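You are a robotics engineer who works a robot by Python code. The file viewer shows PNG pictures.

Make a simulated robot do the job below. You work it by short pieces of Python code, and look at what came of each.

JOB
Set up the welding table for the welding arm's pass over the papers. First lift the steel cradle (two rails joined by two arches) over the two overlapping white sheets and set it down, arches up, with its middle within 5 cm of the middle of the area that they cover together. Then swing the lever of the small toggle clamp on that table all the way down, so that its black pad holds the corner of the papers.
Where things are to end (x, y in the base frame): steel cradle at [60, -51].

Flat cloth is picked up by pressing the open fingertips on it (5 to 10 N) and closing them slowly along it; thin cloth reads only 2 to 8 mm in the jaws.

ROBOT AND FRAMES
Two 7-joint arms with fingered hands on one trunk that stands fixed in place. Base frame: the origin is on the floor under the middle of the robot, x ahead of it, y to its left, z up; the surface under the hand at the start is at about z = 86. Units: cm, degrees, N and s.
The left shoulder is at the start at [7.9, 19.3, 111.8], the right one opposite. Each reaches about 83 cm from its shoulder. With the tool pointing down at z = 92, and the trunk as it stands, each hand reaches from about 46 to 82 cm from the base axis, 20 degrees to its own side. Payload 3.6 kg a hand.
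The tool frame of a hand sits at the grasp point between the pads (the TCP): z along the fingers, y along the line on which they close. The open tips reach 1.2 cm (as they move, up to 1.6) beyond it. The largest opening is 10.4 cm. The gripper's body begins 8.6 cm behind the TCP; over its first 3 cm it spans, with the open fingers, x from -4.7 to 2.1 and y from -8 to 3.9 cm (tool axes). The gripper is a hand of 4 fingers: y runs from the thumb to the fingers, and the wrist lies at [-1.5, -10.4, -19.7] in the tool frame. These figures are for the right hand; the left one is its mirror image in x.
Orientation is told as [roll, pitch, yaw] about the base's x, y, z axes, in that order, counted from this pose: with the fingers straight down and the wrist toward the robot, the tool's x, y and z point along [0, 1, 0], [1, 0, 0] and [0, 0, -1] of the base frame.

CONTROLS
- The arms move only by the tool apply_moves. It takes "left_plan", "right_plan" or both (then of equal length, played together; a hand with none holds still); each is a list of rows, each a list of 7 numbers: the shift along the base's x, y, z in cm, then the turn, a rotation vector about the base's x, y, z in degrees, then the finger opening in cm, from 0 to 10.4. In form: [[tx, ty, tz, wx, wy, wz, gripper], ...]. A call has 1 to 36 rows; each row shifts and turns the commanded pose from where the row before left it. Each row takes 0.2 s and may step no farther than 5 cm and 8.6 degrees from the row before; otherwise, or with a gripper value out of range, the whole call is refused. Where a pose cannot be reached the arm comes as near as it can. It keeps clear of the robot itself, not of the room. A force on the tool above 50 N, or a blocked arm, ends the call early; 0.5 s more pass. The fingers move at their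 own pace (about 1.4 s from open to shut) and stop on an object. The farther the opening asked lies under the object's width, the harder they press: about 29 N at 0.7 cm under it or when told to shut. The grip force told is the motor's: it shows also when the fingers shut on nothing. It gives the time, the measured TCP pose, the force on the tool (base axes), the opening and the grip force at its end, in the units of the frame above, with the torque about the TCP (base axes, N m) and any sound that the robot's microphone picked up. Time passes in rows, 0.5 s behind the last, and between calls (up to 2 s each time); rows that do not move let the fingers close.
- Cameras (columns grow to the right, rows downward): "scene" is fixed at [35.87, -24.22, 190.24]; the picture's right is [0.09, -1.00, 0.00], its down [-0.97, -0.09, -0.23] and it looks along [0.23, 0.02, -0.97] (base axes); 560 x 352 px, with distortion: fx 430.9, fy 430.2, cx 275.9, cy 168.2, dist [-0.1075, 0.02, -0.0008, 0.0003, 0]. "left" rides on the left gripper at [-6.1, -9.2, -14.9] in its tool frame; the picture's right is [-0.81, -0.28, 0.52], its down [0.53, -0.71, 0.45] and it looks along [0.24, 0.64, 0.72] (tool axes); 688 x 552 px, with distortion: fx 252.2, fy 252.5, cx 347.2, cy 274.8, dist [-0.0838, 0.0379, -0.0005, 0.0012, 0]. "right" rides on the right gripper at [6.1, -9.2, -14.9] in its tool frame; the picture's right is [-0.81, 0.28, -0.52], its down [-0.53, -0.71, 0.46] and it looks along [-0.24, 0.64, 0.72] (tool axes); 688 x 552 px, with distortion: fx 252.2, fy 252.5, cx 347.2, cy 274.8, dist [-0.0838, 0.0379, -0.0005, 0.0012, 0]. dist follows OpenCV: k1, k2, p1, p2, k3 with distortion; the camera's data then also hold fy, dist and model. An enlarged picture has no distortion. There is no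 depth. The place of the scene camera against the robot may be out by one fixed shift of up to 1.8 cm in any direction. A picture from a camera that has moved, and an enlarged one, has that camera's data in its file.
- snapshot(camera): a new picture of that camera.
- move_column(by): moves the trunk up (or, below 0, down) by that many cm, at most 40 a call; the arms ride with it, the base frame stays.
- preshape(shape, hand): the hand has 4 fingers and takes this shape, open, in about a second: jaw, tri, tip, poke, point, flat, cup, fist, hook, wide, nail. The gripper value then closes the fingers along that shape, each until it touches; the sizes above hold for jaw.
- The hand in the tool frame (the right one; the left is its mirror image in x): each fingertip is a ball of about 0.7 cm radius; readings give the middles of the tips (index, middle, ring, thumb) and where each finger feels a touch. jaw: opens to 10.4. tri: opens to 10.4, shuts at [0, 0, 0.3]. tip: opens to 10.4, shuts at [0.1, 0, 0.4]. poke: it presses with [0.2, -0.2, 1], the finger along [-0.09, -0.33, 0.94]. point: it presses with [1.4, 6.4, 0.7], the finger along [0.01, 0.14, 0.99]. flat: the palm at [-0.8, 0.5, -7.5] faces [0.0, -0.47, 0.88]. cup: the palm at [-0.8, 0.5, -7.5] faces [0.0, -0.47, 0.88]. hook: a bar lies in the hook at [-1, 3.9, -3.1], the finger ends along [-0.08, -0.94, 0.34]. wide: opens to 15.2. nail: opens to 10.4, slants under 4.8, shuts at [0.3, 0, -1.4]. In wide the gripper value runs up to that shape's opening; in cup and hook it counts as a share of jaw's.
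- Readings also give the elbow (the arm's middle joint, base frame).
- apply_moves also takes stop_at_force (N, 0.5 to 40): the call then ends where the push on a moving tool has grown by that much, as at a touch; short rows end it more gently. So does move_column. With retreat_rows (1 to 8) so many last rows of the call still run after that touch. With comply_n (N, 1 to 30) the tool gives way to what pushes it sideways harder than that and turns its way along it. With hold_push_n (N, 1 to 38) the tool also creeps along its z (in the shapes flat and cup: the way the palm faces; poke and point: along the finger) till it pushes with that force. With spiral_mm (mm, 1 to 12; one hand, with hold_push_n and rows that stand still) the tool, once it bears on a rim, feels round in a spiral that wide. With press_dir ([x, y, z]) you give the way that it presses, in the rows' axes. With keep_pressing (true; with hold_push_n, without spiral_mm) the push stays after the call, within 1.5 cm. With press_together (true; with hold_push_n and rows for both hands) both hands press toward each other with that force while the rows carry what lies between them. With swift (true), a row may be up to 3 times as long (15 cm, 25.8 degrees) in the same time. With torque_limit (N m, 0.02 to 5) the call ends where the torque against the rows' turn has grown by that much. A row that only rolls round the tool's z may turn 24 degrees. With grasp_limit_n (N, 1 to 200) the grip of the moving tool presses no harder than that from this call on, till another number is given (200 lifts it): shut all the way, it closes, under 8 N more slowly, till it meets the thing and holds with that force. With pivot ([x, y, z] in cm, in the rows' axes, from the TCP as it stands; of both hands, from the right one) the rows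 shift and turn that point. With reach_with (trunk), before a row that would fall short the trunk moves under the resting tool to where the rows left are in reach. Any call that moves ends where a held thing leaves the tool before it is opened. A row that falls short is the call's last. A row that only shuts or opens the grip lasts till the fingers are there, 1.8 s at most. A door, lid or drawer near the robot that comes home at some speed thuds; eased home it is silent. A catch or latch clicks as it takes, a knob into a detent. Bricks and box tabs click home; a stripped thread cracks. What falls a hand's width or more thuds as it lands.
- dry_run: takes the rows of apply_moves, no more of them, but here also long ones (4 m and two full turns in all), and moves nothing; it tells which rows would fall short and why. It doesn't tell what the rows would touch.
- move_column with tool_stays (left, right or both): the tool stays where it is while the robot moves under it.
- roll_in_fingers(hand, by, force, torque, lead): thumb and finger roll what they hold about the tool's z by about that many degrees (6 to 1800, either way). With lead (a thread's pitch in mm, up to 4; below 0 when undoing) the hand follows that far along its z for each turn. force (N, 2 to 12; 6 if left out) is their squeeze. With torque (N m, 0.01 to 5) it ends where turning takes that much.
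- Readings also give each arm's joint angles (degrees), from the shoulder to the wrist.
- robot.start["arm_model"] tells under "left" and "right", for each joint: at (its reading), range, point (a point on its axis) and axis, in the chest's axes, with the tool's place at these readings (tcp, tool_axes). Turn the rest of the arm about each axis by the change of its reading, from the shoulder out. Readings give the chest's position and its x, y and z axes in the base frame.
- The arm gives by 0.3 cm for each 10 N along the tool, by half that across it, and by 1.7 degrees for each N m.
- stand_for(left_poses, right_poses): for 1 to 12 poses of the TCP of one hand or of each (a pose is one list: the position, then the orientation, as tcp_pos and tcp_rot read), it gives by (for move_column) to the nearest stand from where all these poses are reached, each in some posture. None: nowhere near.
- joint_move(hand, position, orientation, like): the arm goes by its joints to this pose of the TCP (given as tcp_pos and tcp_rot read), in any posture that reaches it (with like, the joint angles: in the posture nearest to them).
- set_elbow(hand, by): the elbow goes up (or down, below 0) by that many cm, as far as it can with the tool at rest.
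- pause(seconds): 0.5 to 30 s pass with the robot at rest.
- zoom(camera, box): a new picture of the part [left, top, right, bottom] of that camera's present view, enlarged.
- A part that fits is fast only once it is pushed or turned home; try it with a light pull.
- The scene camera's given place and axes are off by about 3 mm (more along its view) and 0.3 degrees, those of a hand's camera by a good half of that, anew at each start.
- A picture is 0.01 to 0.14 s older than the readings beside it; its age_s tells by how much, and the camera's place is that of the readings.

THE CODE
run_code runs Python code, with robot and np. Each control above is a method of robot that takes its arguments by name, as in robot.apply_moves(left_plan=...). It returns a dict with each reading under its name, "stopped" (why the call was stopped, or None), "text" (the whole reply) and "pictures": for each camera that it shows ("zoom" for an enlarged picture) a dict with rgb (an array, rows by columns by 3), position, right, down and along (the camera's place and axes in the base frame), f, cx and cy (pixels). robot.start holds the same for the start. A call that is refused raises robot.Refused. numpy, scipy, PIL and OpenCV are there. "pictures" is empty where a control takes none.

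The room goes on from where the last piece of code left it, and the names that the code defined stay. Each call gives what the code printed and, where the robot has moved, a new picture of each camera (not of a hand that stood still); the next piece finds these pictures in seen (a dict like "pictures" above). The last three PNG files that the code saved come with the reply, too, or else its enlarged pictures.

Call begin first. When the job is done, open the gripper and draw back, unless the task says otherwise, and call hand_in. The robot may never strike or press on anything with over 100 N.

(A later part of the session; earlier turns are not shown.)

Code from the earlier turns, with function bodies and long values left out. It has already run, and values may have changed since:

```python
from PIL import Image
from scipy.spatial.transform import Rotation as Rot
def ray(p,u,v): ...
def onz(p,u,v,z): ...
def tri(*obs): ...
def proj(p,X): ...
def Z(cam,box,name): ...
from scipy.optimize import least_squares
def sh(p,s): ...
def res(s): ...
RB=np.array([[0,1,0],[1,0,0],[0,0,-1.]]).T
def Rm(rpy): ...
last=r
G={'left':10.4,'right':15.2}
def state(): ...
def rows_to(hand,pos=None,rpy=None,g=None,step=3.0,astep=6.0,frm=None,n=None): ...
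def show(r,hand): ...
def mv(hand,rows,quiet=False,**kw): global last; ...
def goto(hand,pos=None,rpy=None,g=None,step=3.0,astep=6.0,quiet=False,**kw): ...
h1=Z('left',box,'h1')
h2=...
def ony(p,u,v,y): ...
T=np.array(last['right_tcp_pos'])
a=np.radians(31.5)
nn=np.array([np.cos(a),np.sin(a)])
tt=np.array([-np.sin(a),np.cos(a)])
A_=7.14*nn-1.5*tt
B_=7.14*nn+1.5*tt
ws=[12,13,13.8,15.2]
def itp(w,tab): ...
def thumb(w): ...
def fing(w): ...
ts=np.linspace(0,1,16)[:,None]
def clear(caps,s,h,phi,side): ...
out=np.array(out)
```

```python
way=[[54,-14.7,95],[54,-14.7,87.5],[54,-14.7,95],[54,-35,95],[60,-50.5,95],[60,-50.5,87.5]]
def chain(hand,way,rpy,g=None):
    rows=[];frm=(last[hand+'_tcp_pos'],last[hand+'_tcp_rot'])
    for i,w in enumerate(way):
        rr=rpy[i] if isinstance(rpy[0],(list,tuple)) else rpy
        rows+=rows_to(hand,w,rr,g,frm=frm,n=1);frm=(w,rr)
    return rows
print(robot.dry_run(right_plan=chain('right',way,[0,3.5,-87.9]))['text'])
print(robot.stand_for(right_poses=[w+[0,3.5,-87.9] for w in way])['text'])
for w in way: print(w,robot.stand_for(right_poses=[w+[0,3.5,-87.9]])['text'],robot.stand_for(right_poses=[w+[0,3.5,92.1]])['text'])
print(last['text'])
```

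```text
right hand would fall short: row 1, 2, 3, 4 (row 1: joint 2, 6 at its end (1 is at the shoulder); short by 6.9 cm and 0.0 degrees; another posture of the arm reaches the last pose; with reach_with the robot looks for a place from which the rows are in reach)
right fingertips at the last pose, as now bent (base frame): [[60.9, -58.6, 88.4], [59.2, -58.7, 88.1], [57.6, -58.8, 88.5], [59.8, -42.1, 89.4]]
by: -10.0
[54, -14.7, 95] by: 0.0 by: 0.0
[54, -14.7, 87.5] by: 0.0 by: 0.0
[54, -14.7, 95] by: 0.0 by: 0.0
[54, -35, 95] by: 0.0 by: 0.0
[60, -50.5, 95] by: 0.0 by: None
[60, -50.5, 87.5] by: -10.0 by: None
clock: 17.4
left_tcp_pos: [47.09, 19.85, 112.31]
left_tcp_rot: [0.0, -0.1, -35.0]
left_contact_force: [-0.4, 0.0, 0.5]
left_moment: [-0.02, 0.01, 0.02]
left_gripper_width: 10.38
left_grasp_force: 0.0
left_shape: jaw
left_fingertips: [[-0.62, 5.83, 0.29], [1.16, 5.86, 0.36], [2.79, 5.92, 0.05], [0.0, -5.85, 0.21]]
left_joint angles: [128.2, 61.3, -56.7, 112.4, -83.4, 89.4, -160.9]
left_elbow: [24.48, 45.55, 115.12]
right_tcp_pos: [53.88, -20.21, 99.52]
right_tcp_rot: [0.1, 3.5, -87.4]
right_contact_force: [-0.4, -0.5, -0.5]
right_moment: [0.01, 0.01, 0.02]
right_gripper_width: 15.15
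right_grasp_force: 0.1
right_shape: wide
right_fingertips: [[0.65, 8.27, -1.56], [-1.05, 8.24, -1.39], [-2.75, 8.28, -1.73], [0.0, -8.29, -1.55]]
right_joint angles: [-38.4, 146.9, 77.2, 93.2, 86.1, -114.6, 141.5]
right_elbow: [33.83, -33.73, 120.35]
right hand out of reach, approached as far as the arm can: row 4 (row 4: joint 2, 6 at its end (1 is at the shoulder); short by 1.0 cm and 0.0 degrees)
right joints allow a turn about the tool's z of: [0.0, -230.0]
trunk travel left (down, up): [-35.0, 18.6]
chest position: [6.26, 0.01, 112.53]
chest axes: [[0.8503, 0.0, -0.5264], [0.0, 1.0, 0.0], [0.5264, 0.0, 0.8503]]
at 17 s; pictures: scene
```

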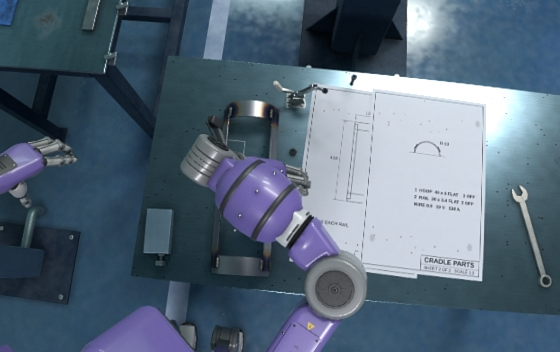

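```python
AM=robot.start['arm_model']
def fk(hand,q,chest=None):
    m=AM[hand];R=np.eye(3);t=np.zeros(3);pts=[]
    for i in range(7):
        p=np.array(m['point'][i]);ax=np.array(m['axis'][i]);ax=ax/np.linalg.norm(ax)
        pts.append(R@p+t)
        Ri=Rot.from_rotvec(ax*np.radians(q[i]-m['at'][i])).as_matrix()
        t=R@(p-Ri@p)+t;R=R@Ri
    P=R@np.array(m['tcp'])+t;RT=R@np.array(m['tool_axes']).T
    cp,ca=chest if chest else (last['chest position'],last['chest axes'])
    C=np.array(ca).T;cp=np.array(cp)
    return C@P+cp,C@RT,np.array(pts)@C.T+cp
P,RT,pts=fk('right',last['right_joint angles']);print(P,Rot.from_matrix(RT@RB.T).as_euler('xyz',degrees=True),pts)
def ik(hand,pos,rpy,q0,chest=None,w=0.3):
    rg=np.array(AM[hand]['range']);Rt=Rm(rpy).as_matrix()@RB;mid=rg.mean(1);half=(rg[:,1]-rg[:,0])/2
    def f(q):
        P,RT,_=fk(hand,q,chest)
        return np.concatenate([P-pos,Rot.from_matrix(RT@Rt.T).as_rotvec()*30,w*((q-mid)/half)**6])
    s=least_squares(f,np.clip(q0,rg[:,0]+.1,rg[:,1]-.1),bounds=(rg[:,0],rg[:,1]),max_nfev=60)
    return s.x,np.linalg.norm(s.fun[:6]),np.min(np.minimum(s.x-rg[:,0],rg[:,1]-s.x))
rng=np.random.default_rng(0)
def iks(hand,pos,rpy,n=14,chest=None):
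    rg=np.array(AM[hand]['range']);sol=[]
    for i in range(n):
        q,e,m=ik(hand,np.array(pos,float),rpy,rng.uniform(rg[:,0],rg[:,1])*0.8,chest)
        if e<0.3 and all(np.abs(q-s[0]).max()>25 for s in sol): sol.append((q,e,m))
    return sol
import time;t0=time.time()
for yaw in(-87.9,92.1):
    print('yaw',yaw)
    for q,e,m in iks('right',[54,-14.7,87.5],[0,3.5,yaw]): print(q.round(),round(e,2),round(m),fk('right',q)[2][3])
print(time.time()-t0)
```

```text
[ 53.88 -20.14  99.52] [  0.23   3.49 -87.58] [[  7.96 -12.45 111.48]
 [  7.96 -19.25 111.48]
 [ 15.34 -24.36 114.14]
 [ 34.24 -33.91 120.27]
 [ 41.51 -27.56 120.69]
 [ 51.92 -10.99 119.83]
 [ 52.06 -14.02 115.25]]
yaw -87.9
[ 138.   21. -120.   90.  -89.   96.  -27.] 0.0 19 [ 37.24 -27.89 118.57]
[ 138.   21. -120.   90.   91.  -96.  153.] 0.0 19 [ 37.24 -27.89 118.58]
yaw 92.1
[149. -21. 143.  85.  79.  80.  38.] 0.01 2 [ 35.57  -9.7  122.84]
[107.  45. -75.  85. 107. -75. -57.] 0.0 40 [ 31.43 -39.36 106.28]
[117.  46. -90.  85. -64.  68. 120.] 0.0 47 [ 31.66 -39.68 109.59]
[-45. 137.  63.  85. -46.  57. 112.] 0.0 10 [ 32.21 -38.67 115.61]
5.48291540145874
at 17 s; pictures: none, as the robot has not moved
```

```python
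for q0 in ([138,21,-120,90,-89,96,-27],):
    q=np.array(q0,float)
    for w in [[54,-30,108],[54,-20,103],[54,-14.7,96],[54,-14.7,87.5],[54,-14.7,94],[54,-25,94],[55,-35,94],[60,-50.5,94],[60,-50.5,87.5],[60,-50.5,98]]:
        q,e,m=ik('right',np.array(w,float),[0,3.5,-87.9],q);print(w,q.round(),round(e,2),round(m),fk('right',q)[2][3])
print('end'); 
for q,e,m in iks('right',[60,-50.5,87.5],[0,3.5,-87.9]): print(q.round(),round(e,2),round(m),fk('right',q)[2][3])
```

```text
[54, -30, 108] [ 162.   40. -120.   88.  -88.  110.  -57.] 0.01 5 [ 28.44 -37.35 126.81]
[54, -20, 103] [ 157.   28. -120.   90.  -81.  105.  -42.] 0.0 10 [ 32.29 -31.56 126.94]
[54, -14.7, 96] [ 149.   20. -121.   90.  -81.  100.  -32.] 0.0 15 [ 35.36 -27.8  124.07]
[54, -14.7, 87.5] [ 138.   21. -120.   90.  -89.   96.  -27.] 0.0 19 [ 37.24 -27.89 118.57]
[54, -14.7, 94] [ 147.   21. -121.   91.  -83.   99.  -31.] 0.0 16 [ 35.85 -27.86 122.89]
[54, -25, 94] [ 147.   37. -120.   96.  -93.  100.  -40.] 0.0 15 [ 32.58 -35.98 121.29]
[55, -35, 94] [ 144.   49. -117.   92. -103.  100.  -54.] 0.0 15 [ 29.07 -41.25 118.76]
[60, -50.5, 94] [ 134.   52. -106.   60. -113.   91.  -85.] 0.0 24 [ 29.24 -41.98 115.06]
[60, -50.5, 87.5] [ 125.   52. -104.   60. -116.   85.  -81.] 0.0 30 [ 29.53 -41.99 111.97]
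[60, -50.5, 98] [ 138.   51. -108.   58. -112.   94.  -88.] 0.0 21 [ 29.26 -41.59 116.91]
end
[-43. 132.  50.  60.  80. -76. 102.] 0.0 15 [ 30.32 -40.8  115.73]
[108.  51. -71.  60.  45. -95.  92.] 0.0 20 [ 29.23 -41.86 107.14]
[ 123.   52. -100.   60.   62.  -87.   98.] 0.0 28 [ 29.44 -42.07 111.36]
[ 125.   52. -104.   60. -116.   85.  -81.] 0.0 30 [ 29.53 -41.99 111.97]
[  98.    2.   50.   60.  112.   83. -140.] 0.0 25 [ 37.14 -22.82 100.59]
at 17 s; pictures: none, as the robot has not moved
```

```python
print(robot.dry_run(right_plan=chain('right',[[52,-38,103],[50,-42,112]],[[0,0,-60],[0,0,-30]]))['text'])
goto('right',[52,-38,103],[0,0,-60],quiet=True)
goto('right',[50,-42,112],[0,0,-30])
q0=np.array(last['right_joint angles'])
for like in ([150,50,-120,90,80,-100,60],[150,50,-120,90,-100,100,-100]):
    q1,e,m=ik('right',np.array([52,-38,108.]),[0,0,-60],np.array(like,float));print(q1.round(),e,m)
    for t in np.linspace(0,1,9):
        P,RT,pts=fk('right',q0+(q1-q0)*t);print('  ',P.round(),pts[3].round(),pts[5].round())
```

```text
every row is in reach
right fingertips at the last pose, as now bent (base frame): [[57.5, -45.4, 113.4], [56.7, -46.9, 113.2], [55.9, -48.3, 113.6], [42.9, -37.6, 113.4]]
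stopped: None | t 20.9
  right tcp_pos [50.05, -41.95, 111.89]
  right tcp_rot [0.3, -0.3, -30.1]
  right contact_force [-0.2, -0.4, -0.1]
  right moment [0.05, 0.02, 0.0]
  right gripper_width 15.15
  right grasp_force 0.0
  right fingertips [[0.65, 8.27, -1.56], [-1.05, 8.24, -1.39], [-2.75, 8.28, -1.73], [0.0, -8.29, -1.55]]
  right joint angles [-8.0, 105.8, 66.8, 102.5, 77.5, -90.6, 53.1]
  right elbow [15.75, -48.76, 119.84]
  > right joints allow a turn about the tool's z of: [100.0, -120.0]
[ 154.   63. -102.  103.   70. -107.   90.] 0.004686839961110183 8.366396620394013
   [ 50. -42. 112.] [ 16. -49. 120.] [ 40. -38. 131.]
   [ 47. -47. 110.] [ 12. -50. 119.] [ 38. -43. 130.]
   [ 44. -50. 107.] [ 10. -50. 116.] [ 36. -46. 128.]
   [ 44. -50. 104.] [ 11. -51. 113.] [ 37. -47. 125.]
   [ 45. -47. 101.] [ 13. -50. 111.] [ 39. -46. 123.]
   [ 48. -43. 100.] [ 16. -50. 110.] [ 41. -43. 122.]
   [ 50. -40. 101.] [ 19. -49. 112.] [ 44. -38. 123.]
   [ 52. -38. 104.] [ 22. -47. 115.] [ 45. -33. 125.]
   [ 52. -38. 108.] [ 23. -46. 120.] [ 45. -30. 128.]
[ 154.   63. -102.  103. -110.  107.  -89.] 0.004634485836677141 8.444316832329008
   [ 50. -42. 112.] [ 16. -49. 120.] [ 40. -38. 131.]
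   [ 55. -52. 119.] [ 12. -50. 119.] [ 38. -43. 130.]
   [ 56. -56. 127.] [ 10. -50. 116.] [ 36. -46. 128.]
   [ 58. -52. 131.] [ 11. -51. 113.] [ 37. -47. 125.]
   [ 59. -41. 132.] [ 13. -50. 111.] [ 39. -46. 123.]
   [ 58. -28. 126.] [ 16. -50. 110.] [ 41. -43. 122.]
   [ 56. -21. 115.] [ 19. -49. 112.] [ 44. -38. 123.]
   [ 55. -26. 106.] [ 22. -47. 115.] [ 45. -33. 125.]
   [ 52. -38. 108.] [ 23. -46. 120.] [ 45. -30. 128.]
at 21 s; pictures: scene, right
```

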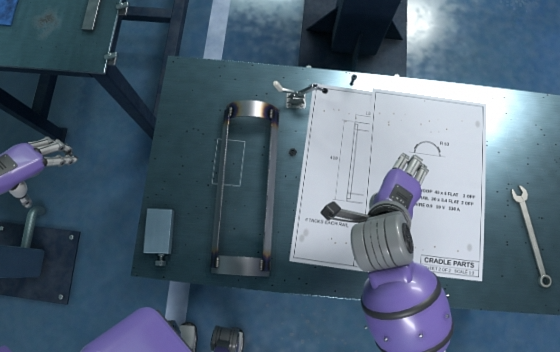

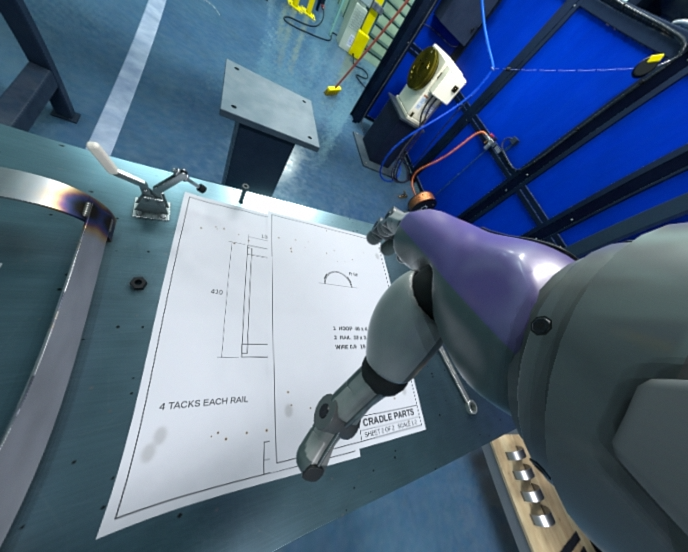

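```python
try:
    last=robot.joint_move(hand='right',position=[52,-38,108],orientation=[0,0,-60],like=[154,63,-102,103,70,-107,90]);show(last,'right')
    print(robot.dry_run(right_plan=chain('right',[[54,-25,102]]+way,[0,3.5,-87.9]))['text'])
except robot.Refused as e: print('refused',e)
```

```text
stopped: None | t 26.4
  right tcp_pos [52.07, -38.01, 107.94]
  right tcp_rot [0.1, -0.1, -59.8]
  right contact_force [-0.5, -0.4, -0.5]
  right moment [-0.02, 0.01, 0.0]
  right gripper_width 15.15
  right grasp_force 0.0
  right fingertips [[0.65, 8.27, -1.56], [-1.05, 8.24, -1.39], [-2.75, 8.28, -1.73], [0.0, -8.29, -1.55]]
  right joint angles [127.7, 63.3, -74.8, 104.0, 59.1, -113.7, 87.2]
  right elbow [23.79, -45.82, 117.44]
every row is in reach
right fingertips at the last pose, as now bent (base frame): [[60.8, -58.7, 88.5], [59.1, -58.9, 88.3], [57.5, -59.0, 88.7], [59.7, -42.3, 89.6]]
at 26 s; pictures: scene, right
```

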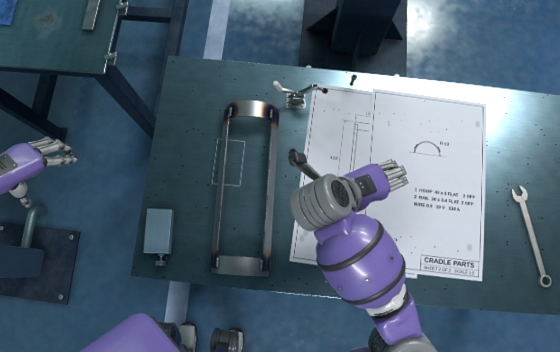

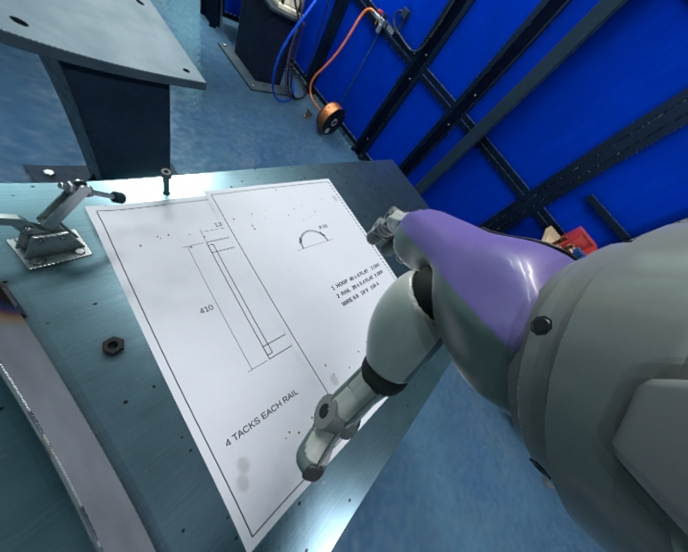

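```python
from PIL import ImageDraw
goto('right',[54,-25,102],[0,3.5,-87.9],quiet=True)
goto('right',[54,-14.7,94],[0,3.5,-87.9],step=2)
def cradle_pts(c,yaw,z0=85.9):
    R=Rm([0,0,yaw]).as_matrix();L=[]
    for s in(1,-1):
        for e in(A_,B_): L.append([R@np.array([x,s*e[0],e[1]])+[c[0],c[1],z0] for x in np.linspace(-19.25,19.25,20)])
    for x in(-20.5,-16.5,16.5,20.5): L.append([R@np.array([x,6.8*np.cos(t),6.8*np.sin(t)])+[c[0],c[1],z0] for t in np.linspace(0,np.pi,16)])
    return L
def overlay(p,L,name,sc=2):
    im=Image.fromarray(p['rgb']);im=im.resize((im.width*sc,im.height*sc),Image.LANCZOS);d=ImageDraw.Draw(im)
    for l in L:
        for X in l:
            if (np.array(X)-p['position'])@p['along']>3:
                u,v=(proj(p,X)+.5)*sc;d.ellipse([u-1.5,v-1.5,u+1.5,v+1.5],fill=(255,0,0))
    im.save(name+'.png')
pr=robot.snapshot(camera='right')['pictures']['right'];pl=robot.snapshot(camera='left')['pictures']['left']
overlay(pr,cradle_pts([53.62,-15.26],2.14),'o1');overlay(pl,cradle_pts([53.62,-15.26],2.14),'o2')
```

```text
stopped: None | t 29.7
  right tcp_pos [53.89, -14.46, 93.95]
  right tcp_rot [-0.4, 3.7, -87.7]
  right contact_force [-0.2, -0.9, 0.7]
  right moment [0.03, -0.03, 0.0]
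  right gripper_width 15.15
  right grasp_force 0.0
  right fingertips [[0.65, 8.27, -1.56], [-1.05, 8.24, -1.39], [-2.75, 8.28, -1.73], [0.0, -8.29, -1.55]]
  right joint angles [140.7, 22.4, -113.9, 90.3, 92.1, -103.4, 149.5]
  right elbow [36.33, -28.99, 121.07]
  > right joints allow a turn about the tool's z of: [50.0, -300.0]
at 30 s; pictures: scene, right, o1.png, o2.png
```

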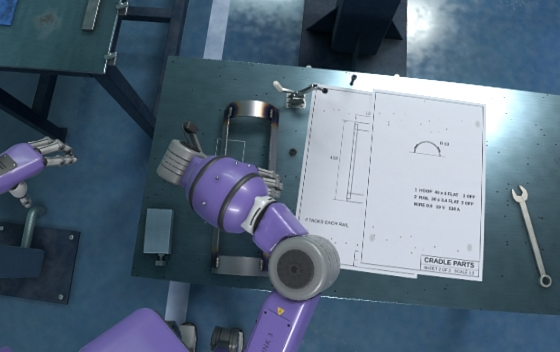

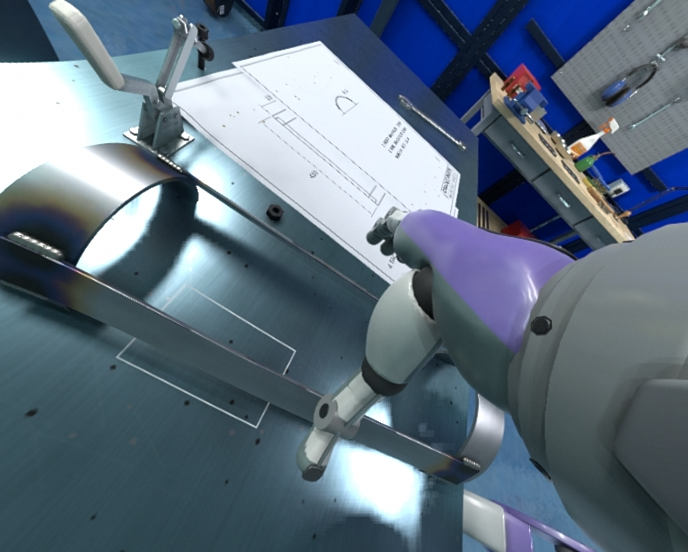

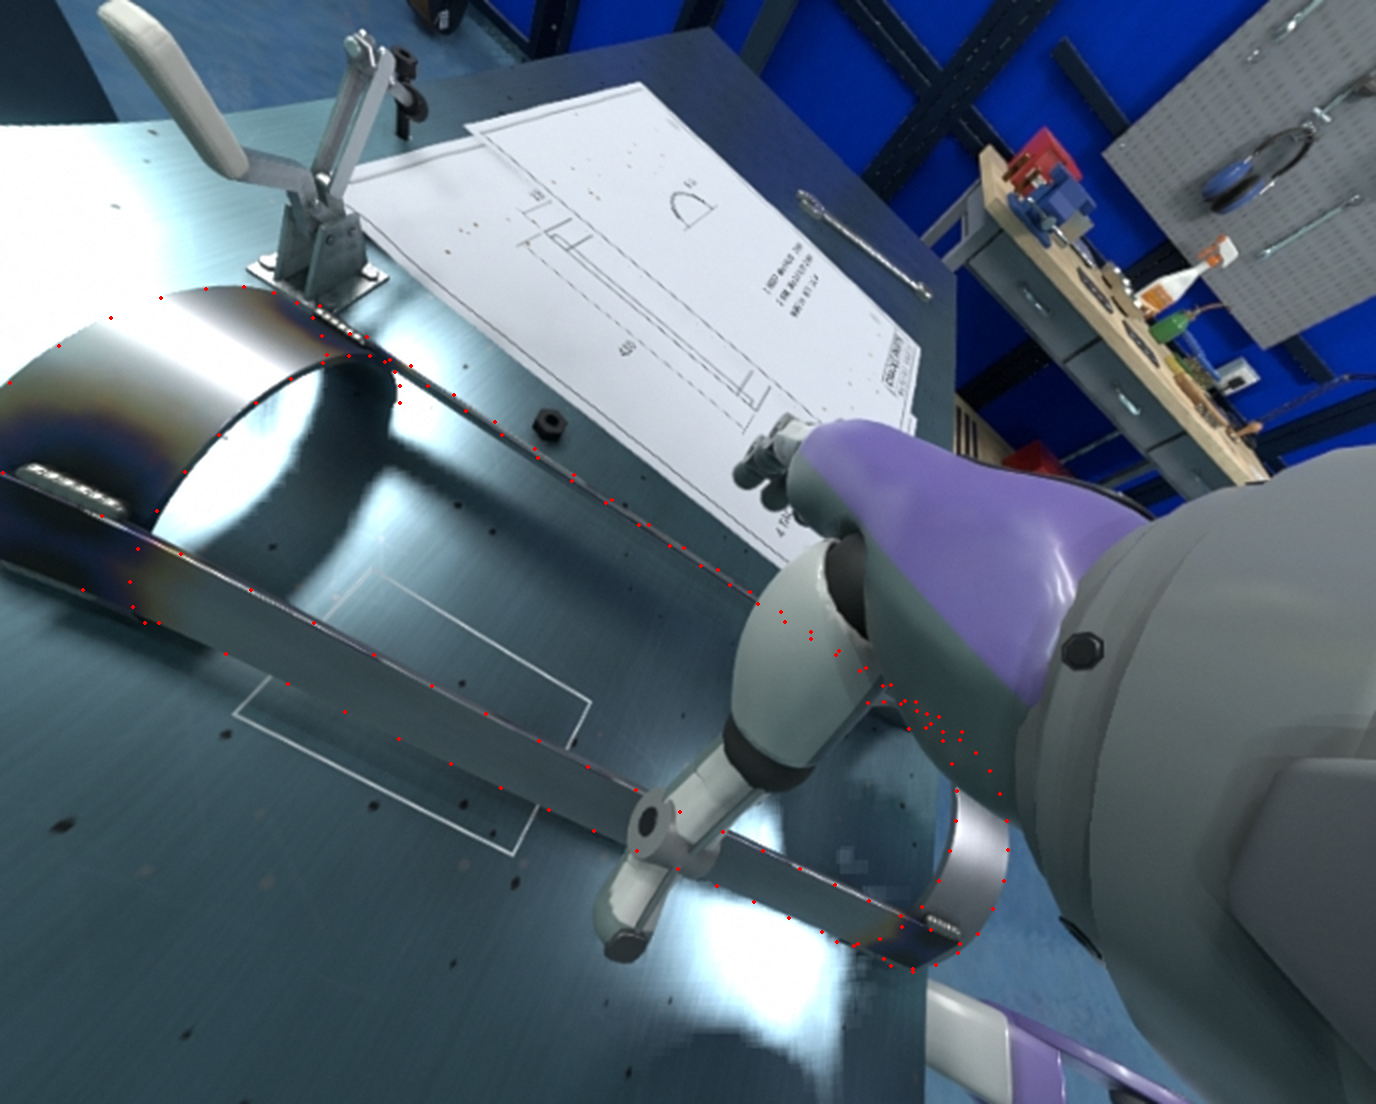

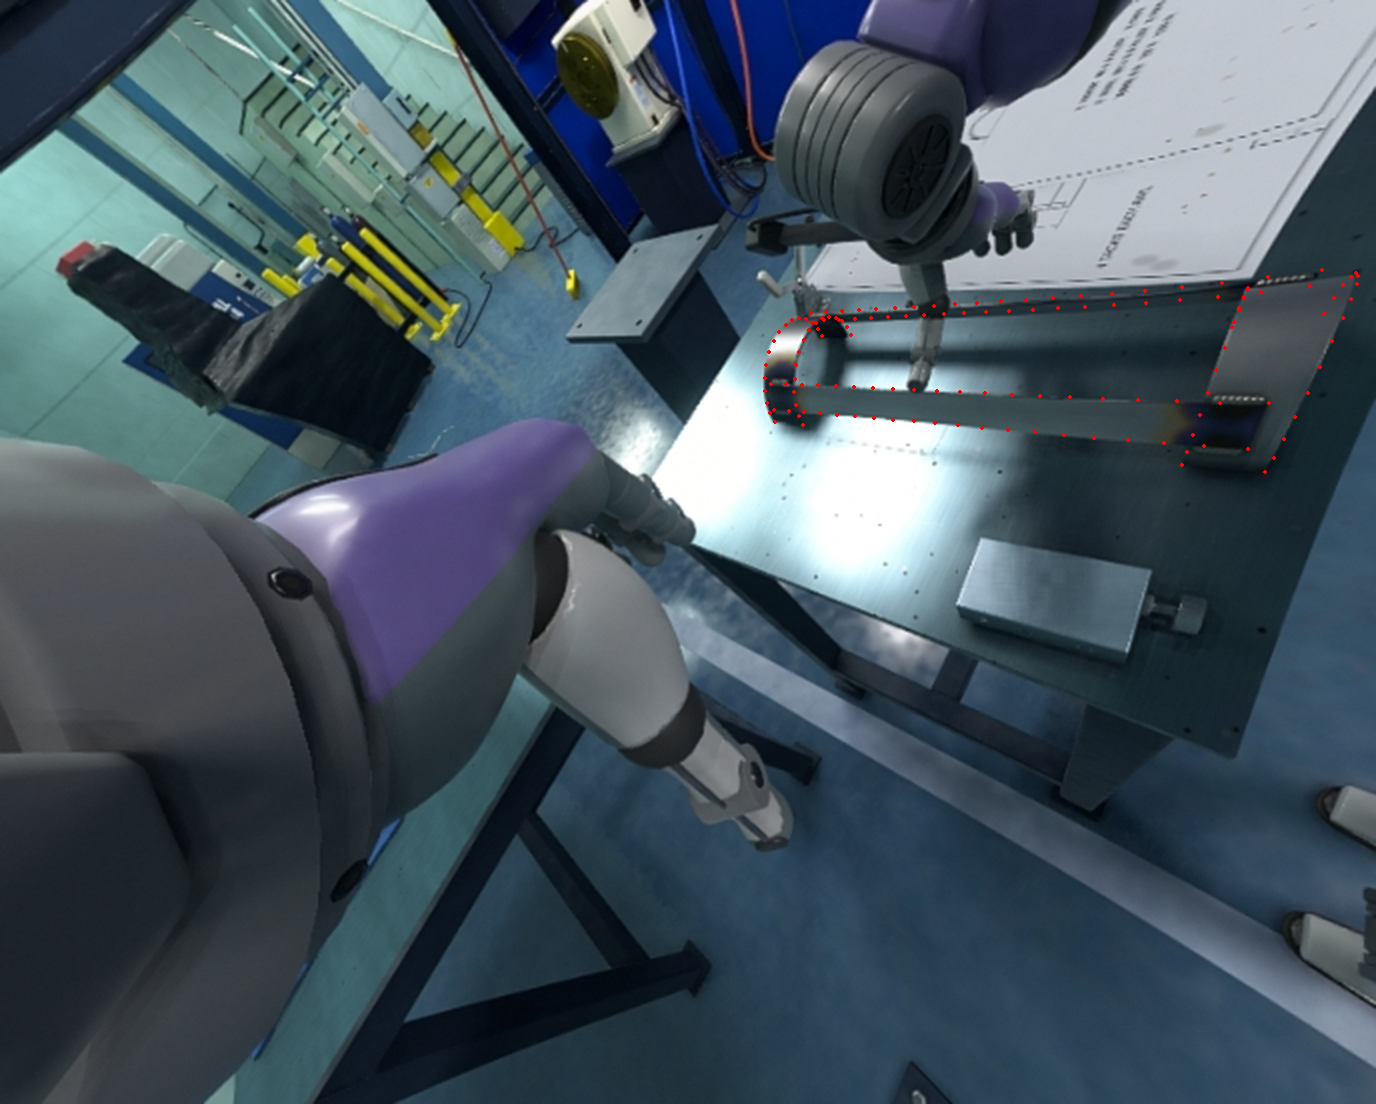

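```python
goto('right',[53.95,-14.7,90.5],[0,3.5,-87.9],step=1)
goto('right',[53.95,-14.7,87.2],[0,3.5,-87.9],step=0.3,stop_at_force=4)
```

```text
stopped: None | t 31.0
  right tcp_pos [54.01, -14.89, 90.58]
  right tcp_rot [0.1, 3.8, -87.7]
  right contact_force [-0.5, -0.1, -0.1]
  right moment [0.02, 0.01, 0.0]
  right gripper_width 15.15
  right grasp_force 0.0
  right fingertips [[0.65, 8.27, -1.56], [-1.05, 8.24, -1.39], [-2.75, 8.28, -1.73], [0.0, -8.29, -1.55]]
  right joint angles [137.7, 23.0, -114.9, 90.9, 89.2, -101.1, 150.9]
  right elbow [36.7, -29.07, 119.37]
  > right joints allow a turn about the tool's z of: [50.0, -120.0]
stopped: None | t 33.7
  right tcp_pos [54.1, -14.52, 87.33]
  right tcp_rot [0.1, 3.1, -88.1]
  right contact_force [0.3, 0.9, 0.7]
  right moment [0.02, 0.02, -0.02]
  right gripper_width 15.15
  right grasp_force 0.1
  right fingertips [[0.65, 8.27, -1.56], [-1.05, 8.24, -1.39], [-2.75, 8.28, -1.73], [0.01, -8.41, -1.46]]
  right joint angles [133.9, 21.4, -115.9, 89.6, 86.7, -99.4, 152.9]
  right elbow [37.49, -28.32, 117.27]
  > right_touch: [-, -, -, [-0.27, -4.9, -3.49]]
  > right joints allow a turn about the tool's z of: [50.0, -120.0]
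at 34 s; pictures: scene, right
```

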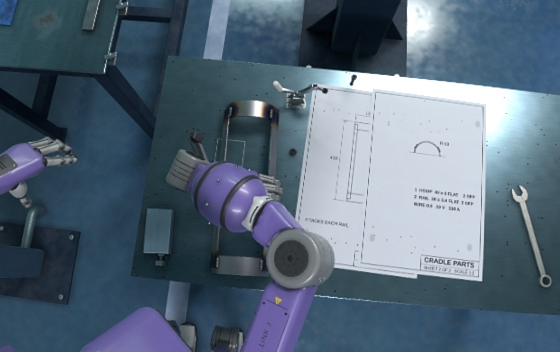

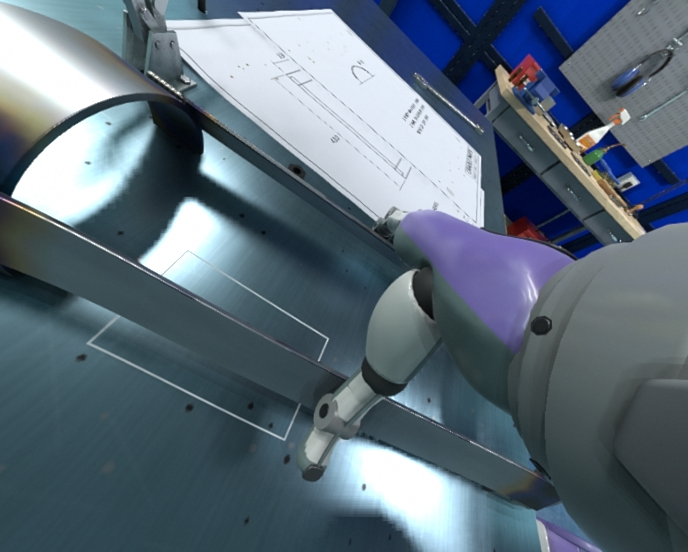

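```python
def brief(hand='right'):
    r=last;print(r['stopped'],r[hand+'_tcp_pos'],r[hand+'_tcp_rot'],'F',r[hand+'_contact_force'],'M',r[hand+'_moment'],'w',r[hand+'_gripper_width'],'gf',r[hand+'_grasp_force'])
    print('    tips',r[hand+'_fingertips'],'touch',r.get(hand+'_touch'))
    for l in r['text'].split('\n'):
        if not l.startswith(('clock','left_','right_','trunk travel','chest ','right joints allow','left joints allow','at ')): print('  >',l)
for g in (14.4,13.6,12.8):
    mv('right',[[0,0,0,0,0,0,g]]*3,quiet=True);brief()
```

```text
None [54.09, -14.54, 87.44] [0.0, 2.8, -87.9] F [-0.2, 0.5, 3.0] M [-0.15, 0.01, 0.03] w 14.68 gf 10.9
    tips [[0.58, 8.03, -1.21], [-1.06, 8.03, -1.13], [-2.73, 8.04, -1.27], [0.01, -7.86, -1.12]] touch [[0.62, 7.48, -1.51], [-1.07, 7.33, -1.35], [-2.66, 7.41, -1.37], [-0.16, -4.91, -3.33]]
None [54.08, -14.51, 87.44] [0.2, 2.8, -88.0] F [0.6, -1.0, 3.8] M [-0.14, 0.02, -0.03] w 14.43 gf 19.3
    tips [[0.6, 7.94, -1.27], [-1.09, 7.88, -0.95], [-2.72, 7.88, -1.32], [-0.01, -7.59, -0.87]] touch [[0.64, 7.34, -1.32], [-1.12, 7.39, -1.33], [-2.84, 7.41, -1.24], [-0.26, -4.88, -3.26]]
None [54.01, -14.79, 87.61] [0.2, 2.6, -87.9] F [0.6, -3.7, 6.5] M [-0.24, -0.01, 0.09] w 14.01 gf 27.9
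    tips [[0.62, 7.73, -0.99], [-1.14, 7.69, -0.78], [-2.68, 7.7, -1.07], [0.02, -7.35, -0.52]] touch [[0.63, 7.32, -1.06], [-1.11, 7.38, -1.23], [-2.8, 7.33, -1.15], [-0.27, -5.03, -3.17]]
at 37 s; pictures: scene, right
```

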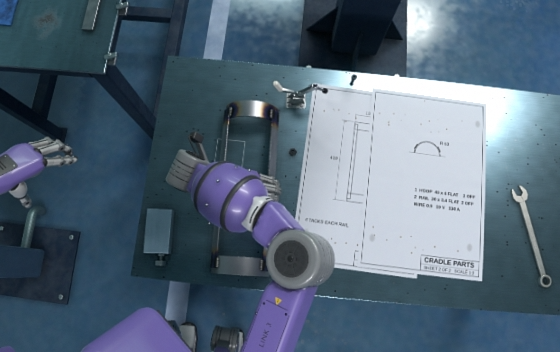

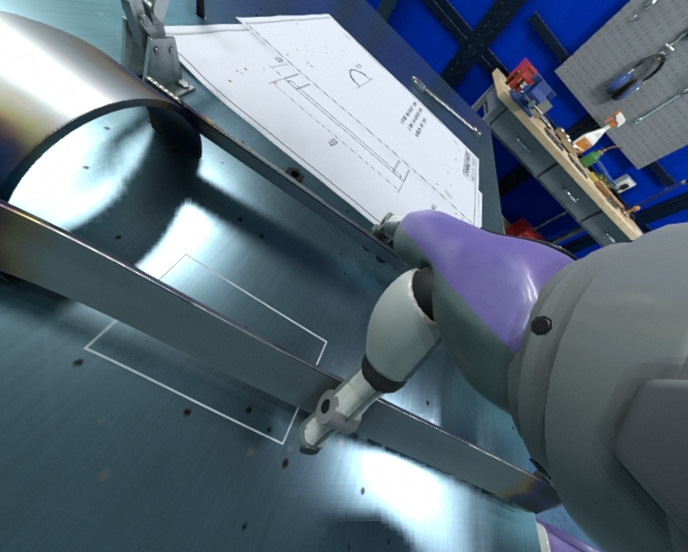

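```python
for g in (12.0,10.5):
    mv('right',[[0,0,0,0,0,0,g]]*3,quiet=True);brief()
t1=Z('right',[270,360,400,490],'t1')
```

```text
None [54.26, -14.8, 87.59] [0.1, 2.6, -88.0] F [0.2, -5.9, 7.4] M [-0.18, 0.05, 0.1] w 13.91 gf 28.6
    tips [[0.54, 7.57, -1.02], [-1.14, 7.63, -0.75], [-2.68, 7.61, -1.09], [0.02, -7.35, -0.52]] touch [[0.59, 7.19, -1.08], [-1.06, 7.15, -1.18], [-2.7, 7.22, -1.15], [-0.32, -5.16, -3.07]]
None [54.26, -14.85, 87.62] [0.0, 2.4, -88.0] F [-0.1, -5.8, 8.7] M [-0.28, 0.08, 0.04] w 13.83 gf 29.4
    tips [[0.61, 7.65, -0.92], [-1.1, 7.49, -0.73], [-2.73, 7.65, -1.03], [0.02, -7.35, -0.52]] touch [[0.57, 7.05, -1.11], [-1.09, 7.13, -1.09], [-2.83, 7.1, -1.13], [-0.28, -5.16, -3.05]]
at 39 s; pictures: scene, t1.png
```

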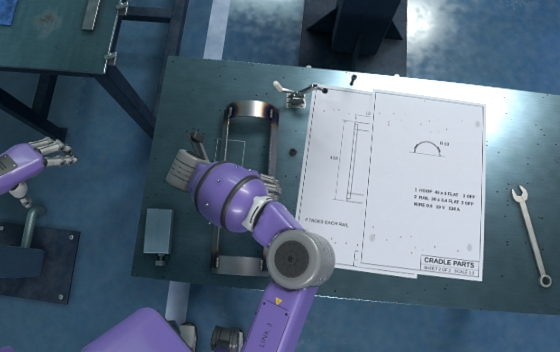

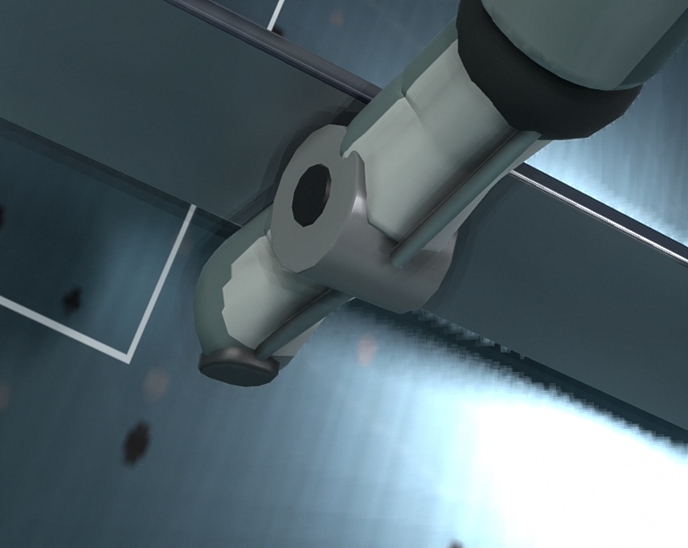

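```python
for k in range(3):
    mv('right',[[0,0,0.15,0,0,0,10.5]]*3+[[0,0,0,0,0,0,10.5]]*3,quiet=True);brief()
pl=robot.snapshot(camera='left')['pictures']['left']
t2=Z('left',[370,120,688,260],'t2')
```

```text
None [54.01, -14.72, 87.91] [0.2, 3.1, -87.8] F [0.4, -3.5, 5.0] M [0.1, -0.02, 0.12] w 13.38 gf 29.7
    tips [[0.58, 7.19, -0.69], [-1.13, 7.15, -0.48], [-2.76, 7.19, -0.69], [0.02, -7.35, -0.52]] touch [[0.64, 6.75, -0.8], [-1.06, 6.71, -0.8], [-2.79, 6.78, -0.77], [-0.33, -5.59, -2.65]]
None [54.07, -14.45, 88.22] [0.0, 4.0, -88.0] F [-0.7, -2.7, -1.4] M [0.56, -0.01, 0.01] w 13.07 gf 29.2
    tips [[0.62, 7.01, -0.54], [-1.17, 6.93, -0.46], [-2.8, 7.02, -0.51], [0.02, -7.22, -0.58]] touch [[0.55, 6.63, -0.55], [-1.05, 6.62, -0.6], [-2.8, 6.5, -0.66], [0.04, -6.73, -0.27]]
None [54.15, -14.52, 88.63] [0.0, 4.1, -87.9] F [-0.9, -1.7, -2.4] M [0.6, 0.0, 0.05] w 12.82 gf 29.6
    tips [[0.57, 6.88, -0.36], [-1.11, 6.78, -0.37], [-2.65, 6.78, -0.56], [0.03, -7.27, -0.46]] touch [[0.65, 6.46, -0.47], [-1.07, 6.4, -0.54], [-2.69, 6.36, -0.63], [0.09, -6.78, -0.32]]
at 43 s; pictures: scene, right, t2.png
```

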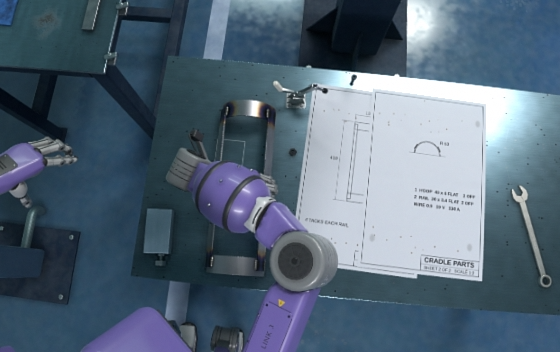

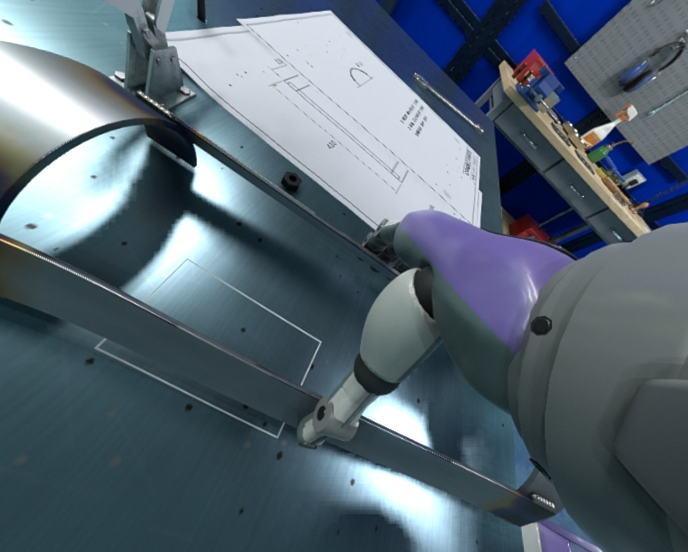

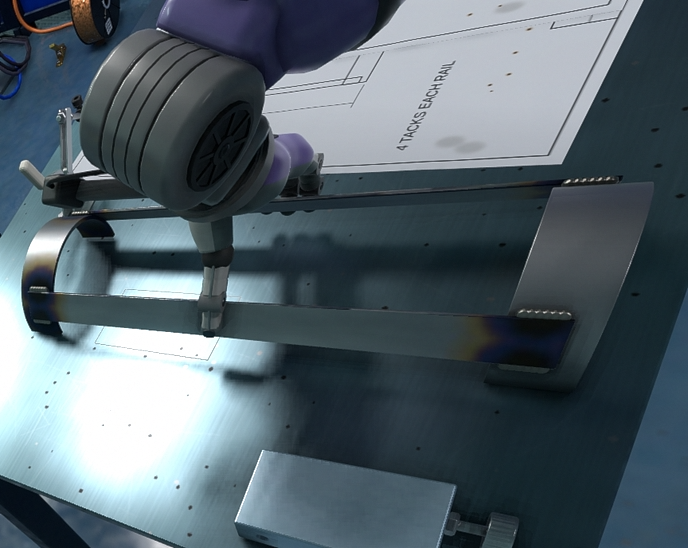

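```python
mv('right',[[0,0,-0.12,0,0,0,10.5]]*6,quiet=True,stop_at_force=6);brief()
for g in (12.6,13.2,14,15.2):
    mv('right',[[0,0,0,0,0,0,g]]*2,quiet=True);brief()
```

```text
stopped in row 5 (right hand): the force on the tool changed by as much as was asked; the commanded pose now lies on the row's line, as far along as the tool got [54.02, -14.62, 88.44] [0.5, 5.1, -88.0] F [-1.5, -5.1, 1.1] M [0.78, -0.01, -0.03] w 12.77 gf 29.1
    tips [[0.57, 6.88, -0.36], [-1.11, 6.78, -0.37], [-2.65, 6.78, -0.56], [0.03, -7.27, -0.46]] touch [[0.6, 6.37, -0.49], [-1.1, 6.4, -0.56], [-2.72, 6.39, -0.5], [-0.02, -6.77, -0.32]]
  > stopped in row 5 (right hand): the force on the tool changed by as much as was asked; the commanded pose now lies on the row's line, as far along as the tool got
None [54.01, -14.65, 88.47] [0.5, 6.2, -88.0] F [0.1, 0.1, 2.0] M [0.14, 0.0, 0.07] w 12.69 gf 8.6
    tips [[0.61, 7.07, -0.53], [-1.05, 6.93, -0.22], [-2.71, 6.83, -0.52], [0.0, -7.33, -0.53]] touch [None, [-1.09, 6.39, -0.51], [-2.73, 6.37, -0.47], [-0.01, -6.77, -0.36]]
None [54.01, -14.66, 88.43] [0.6, 6.0, -88.0] F [-0.3, -0.2, 0.1] M [0.02, 0.0, 0.0] w 13.22 gf 0.0
    tips [[0.63, 7.04, -0.61], [-1.09, 7.19, -0.49], [-2.75, 7.11, -0.66], [0.03, -7.59, -0.6]] touch None
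None [54.02, -14.64, 88.44] [0.6, 6.0, -88.0] F [-0.8, 0.0, 0.5] M [-0.02, 0.0, -0.02] w 14.16 gf 0.0
    tips [[0.66, 7.65, -0.85], [-1.11, 7.72, -0.79], [-2.76, 7.76, -1.19], [-0.07, -7.86, -1.02]] touch [None, None, None, [-0.25, -5.99, -1.77]]
None [54.02, -14.65, 88.44] [0.6, 6.0, -88.0] F [-0.5, 0.7, -0.1] M [-0.03, -0.01, 0.03] w 15.18 gf 0.1
    tips [[0.6, 8.12, -1.5], [-1.11, 8.3, -1.29], [-2.75, 8.37, -1.73], [0.0, -8.41, -1.6]] touch None
at 49 s; pictures: scene, right
```

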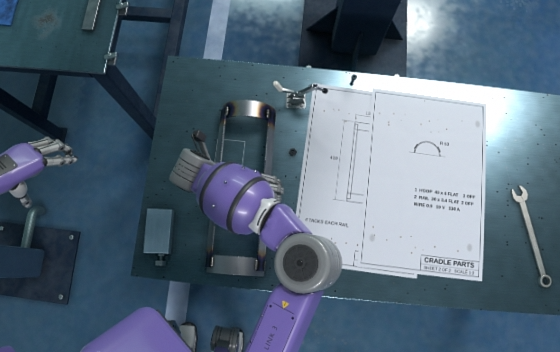

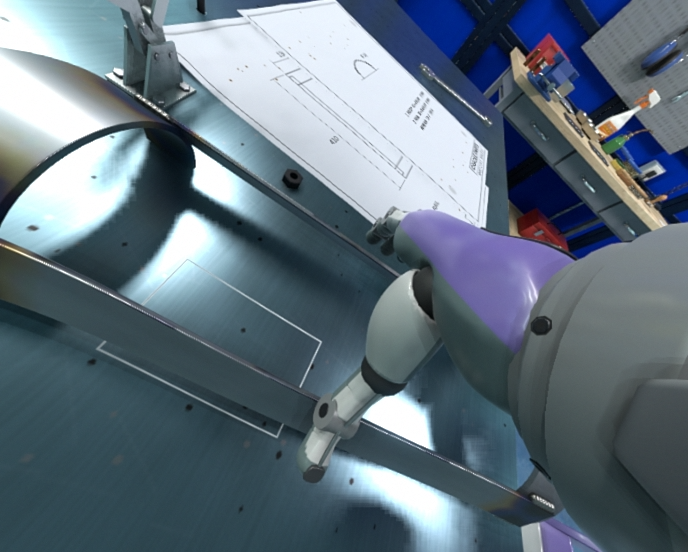

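```python
goto('right',[54,-14.6,98],[0,2,-88],step=1.5,quiet=True)
print(robot.dry_run(right_plan=chain('right',[[53.6,-35,98],[53.6,-35,93]],[[0,0,-10],[0,0,-10]]))['text'])
goto('right',[53.6,-35,98],[0,0,-10],quiet=True)
goto('right',[53.6,-35,93],[0,0,-10],quiet=True)
last=robot.preshape(shape='jaw',hand='right');G['right']=10.4
p=robot.snapshot(camera='left')['pictures']['left']
c=proj(p,[53.6,-35,96]);box=[int(c[0]-55),max(0,int(c[1]-40)),int(c[0]+55),max(0,int(c[1]-40))+88]
H={}
for g in (8,6,4):
    mv('right',[[0,0,0,0,0,0,g]]*3,quiet=True);brief()
    H[g]=Z('left',box,'h%d'%g)
```

```text
every row is in reach
right fingertips at the last pose, as now bent (base frame): [[61.6, -35.8, 94.7], [61.4, -37.5, 94.5], [61.2, -39.2, 94.9], [45.2, -33.5, 94.6]]
None [53.64, -34.93, 92.9] [0.3, 0.0, -10.0] F [0.1, -0.2, 0.1] M [-0.02, 0.0, 0.04] w 8.02 gf 0.0
    tips [[0.55, 4.72, 0.39], [-1.09, 4.7, 0.46], [-2.68, 4.82, -0.06], [0.1, -4.76, 0.28]] touch None
None [53.64, -34.93, 92.9] [0.3, 0.0, -10.0] F [0.7, -0.3, 0.2] M [0.02, 0.02, -0.02] w 6.05 gf 0.1
    tips [[0.6, 3.76, 0.46], [-1.1, 3.71, 0.44], [-2.72, 3.76, 0.0], [0.03, -3.64, 0.27]] touch None
None [53.64, -34.93, 92.9] [0.3, 0.0, -10.0] F [0.0, -0.4, 0.1] M [0.02, 0.02, 0.01] w 3.92 gf 0.1
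    tips [[0.57, 2.74, 0.41], [-1.07, 2.82, 0.38], [-2.67, 2.81, 0.02], [-0.04, -2.7, 0.27]] touch None
at 60 s; pictures: scene, right, h8.png, h6.png, h4.png
```

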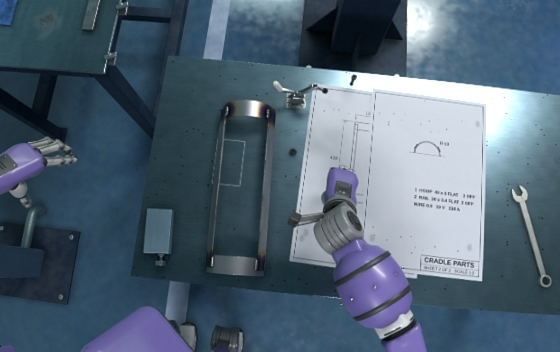

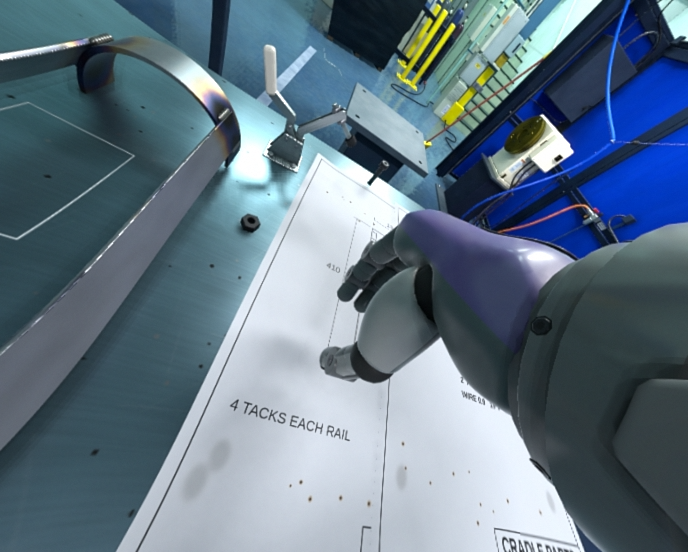

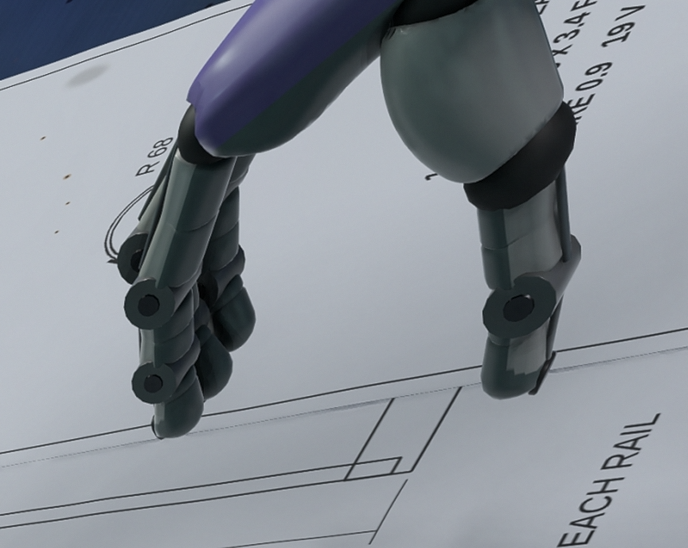

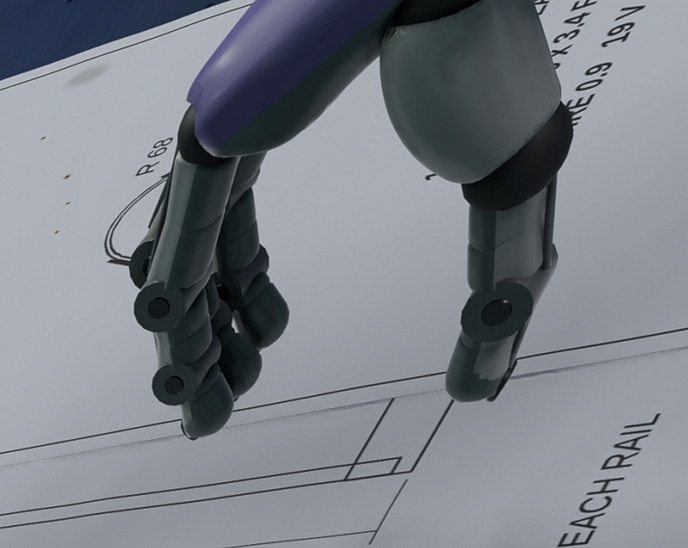

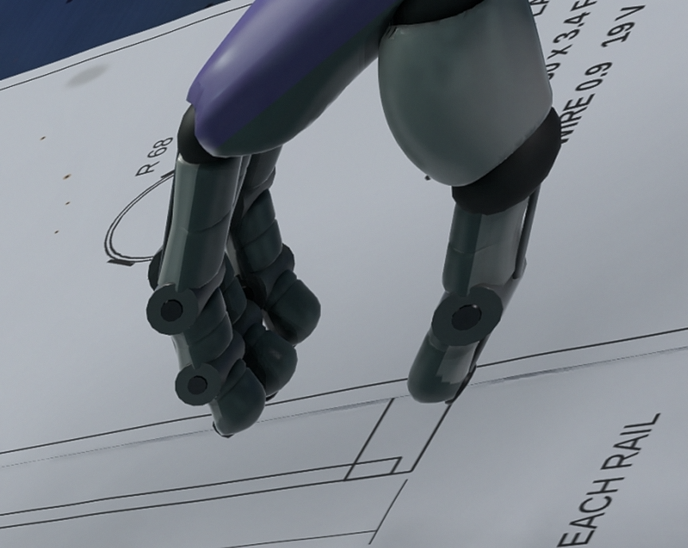

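```python
def tool(hand,r=None):
    r=r or last;return np.array(r[hand+'_tcp_pos']),Rm(r[hand+'_tcp_rot']).as_matrix()@RB
def ontoolx(p,u,v,x,hand='right'):
    T,R=tool(hand);o,d=ray(p,u,v);o=R.T@(o-T);d=R.T@d;return o+d*(x-o[0])/d[0]
for g,pts in ((8,dict(PIP=(148,305,1.4),DIP=(153,383,1.3),tip=(179,413,.6),mPIP=(140,258,-.4),IP=(518,308,.9),ttip=(511,372,0),cuff=(570,150,0))),(6,dict(PIP=(159,308,1.4),DIP=(174,384,1.3),tip=(208,412,.6),mPIP=(152,264,-.4),IP=(496,311,.9),ttip=(474,375,0),cuff=(570,150,0))),(4,dict(PIP=(172,310,1.4),DIP=(197,384,1.3),tip=(238,410,.6),mPIP=(170,270,-.4),IP=(466,317,.9),ttip=(436,377,0),cuff=(560,150,0)))):
    print(g,{k:ontoolx(H[g],*v)[1:].round(2).tolist() for k,v in pts.items()})
C=np.array([59.8,-51.1])
for th in (-45,-60,-75,-90):
    e=np.array([np.cos(np.radians(th)),np.sin(np.radians(th))])
    Lp=[[*(C-18.5*e),z,0,0,th] for z in(92,97)];Rp=[[*(C+18.5*e),z,0,0,th] for z in(92,97)]
    print(th,'end',robot.stand_for(left_poses=Lp,right_poses=Rp)['text'],'| all',robot.stand_for(left_poses=Lp+[[35,-15,92,0,0,0]],right_poses=Rp+[[72,-14,92,0,0,0]])['text'])
print('start',robot.stand_for(left_poses=[[35,-15,92,0,0,0]],right_poses=[[72,-14,92,0,0,0]])['text'])
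```

```text
8 {'PIP': [4.93, -3.27], 'DIP': [5.04, -0.8], 'tip': [4.71, 0.73], 'mPIP': [6.22, -3.61], 'IP': [-4.86, -1.49], 'ttip': [-4.43, 0.85], 'cuff': [-5.31, -4.71]}
6 {'PIP': [4.6, -3.14], 'DIP': [4.37, -0.69], 'tip': [3.78, 0.79], 'mPIP': [5.85, -3.38], 'IP': [-4.34, -1.49], 'ttip': [-3.5, 0.84], 'cuff': [-5.31, -4.71]}
4 {'PIP': [4.21, -3.02], 'DIP': [3.65, -0.62], 'tip': [2.84, 0.81], 'mPIP': [5.31, -3.11], 'IP': [-3.61, -1.42], 'ttip': [-2.51, 0.79], 'cuff': [-5.09, -4.75]}
-45 end by: None | all by: None
-60 end by: None | all by: None
-75 end by: None | all by: None
-90 end by: None | all by: None
start by: -10.0
at 60 s; pictures: scene
```

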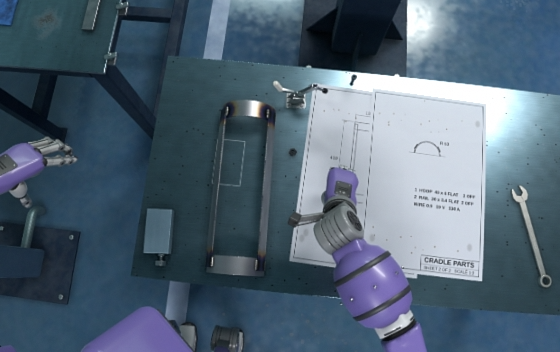

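```python
pr=robot.snapshot(camera='right')['pictures']['right']
a1=Z('scene',[205,85,305,145],'a1');a2=Z('scene',[195,230,295,290],'a2')
overlay(pr,cradle_pts([53.62,-14.2],1.2),'o1')
```

```text
at 60 s; pictures: a1.png, a2.png, o1.png
```

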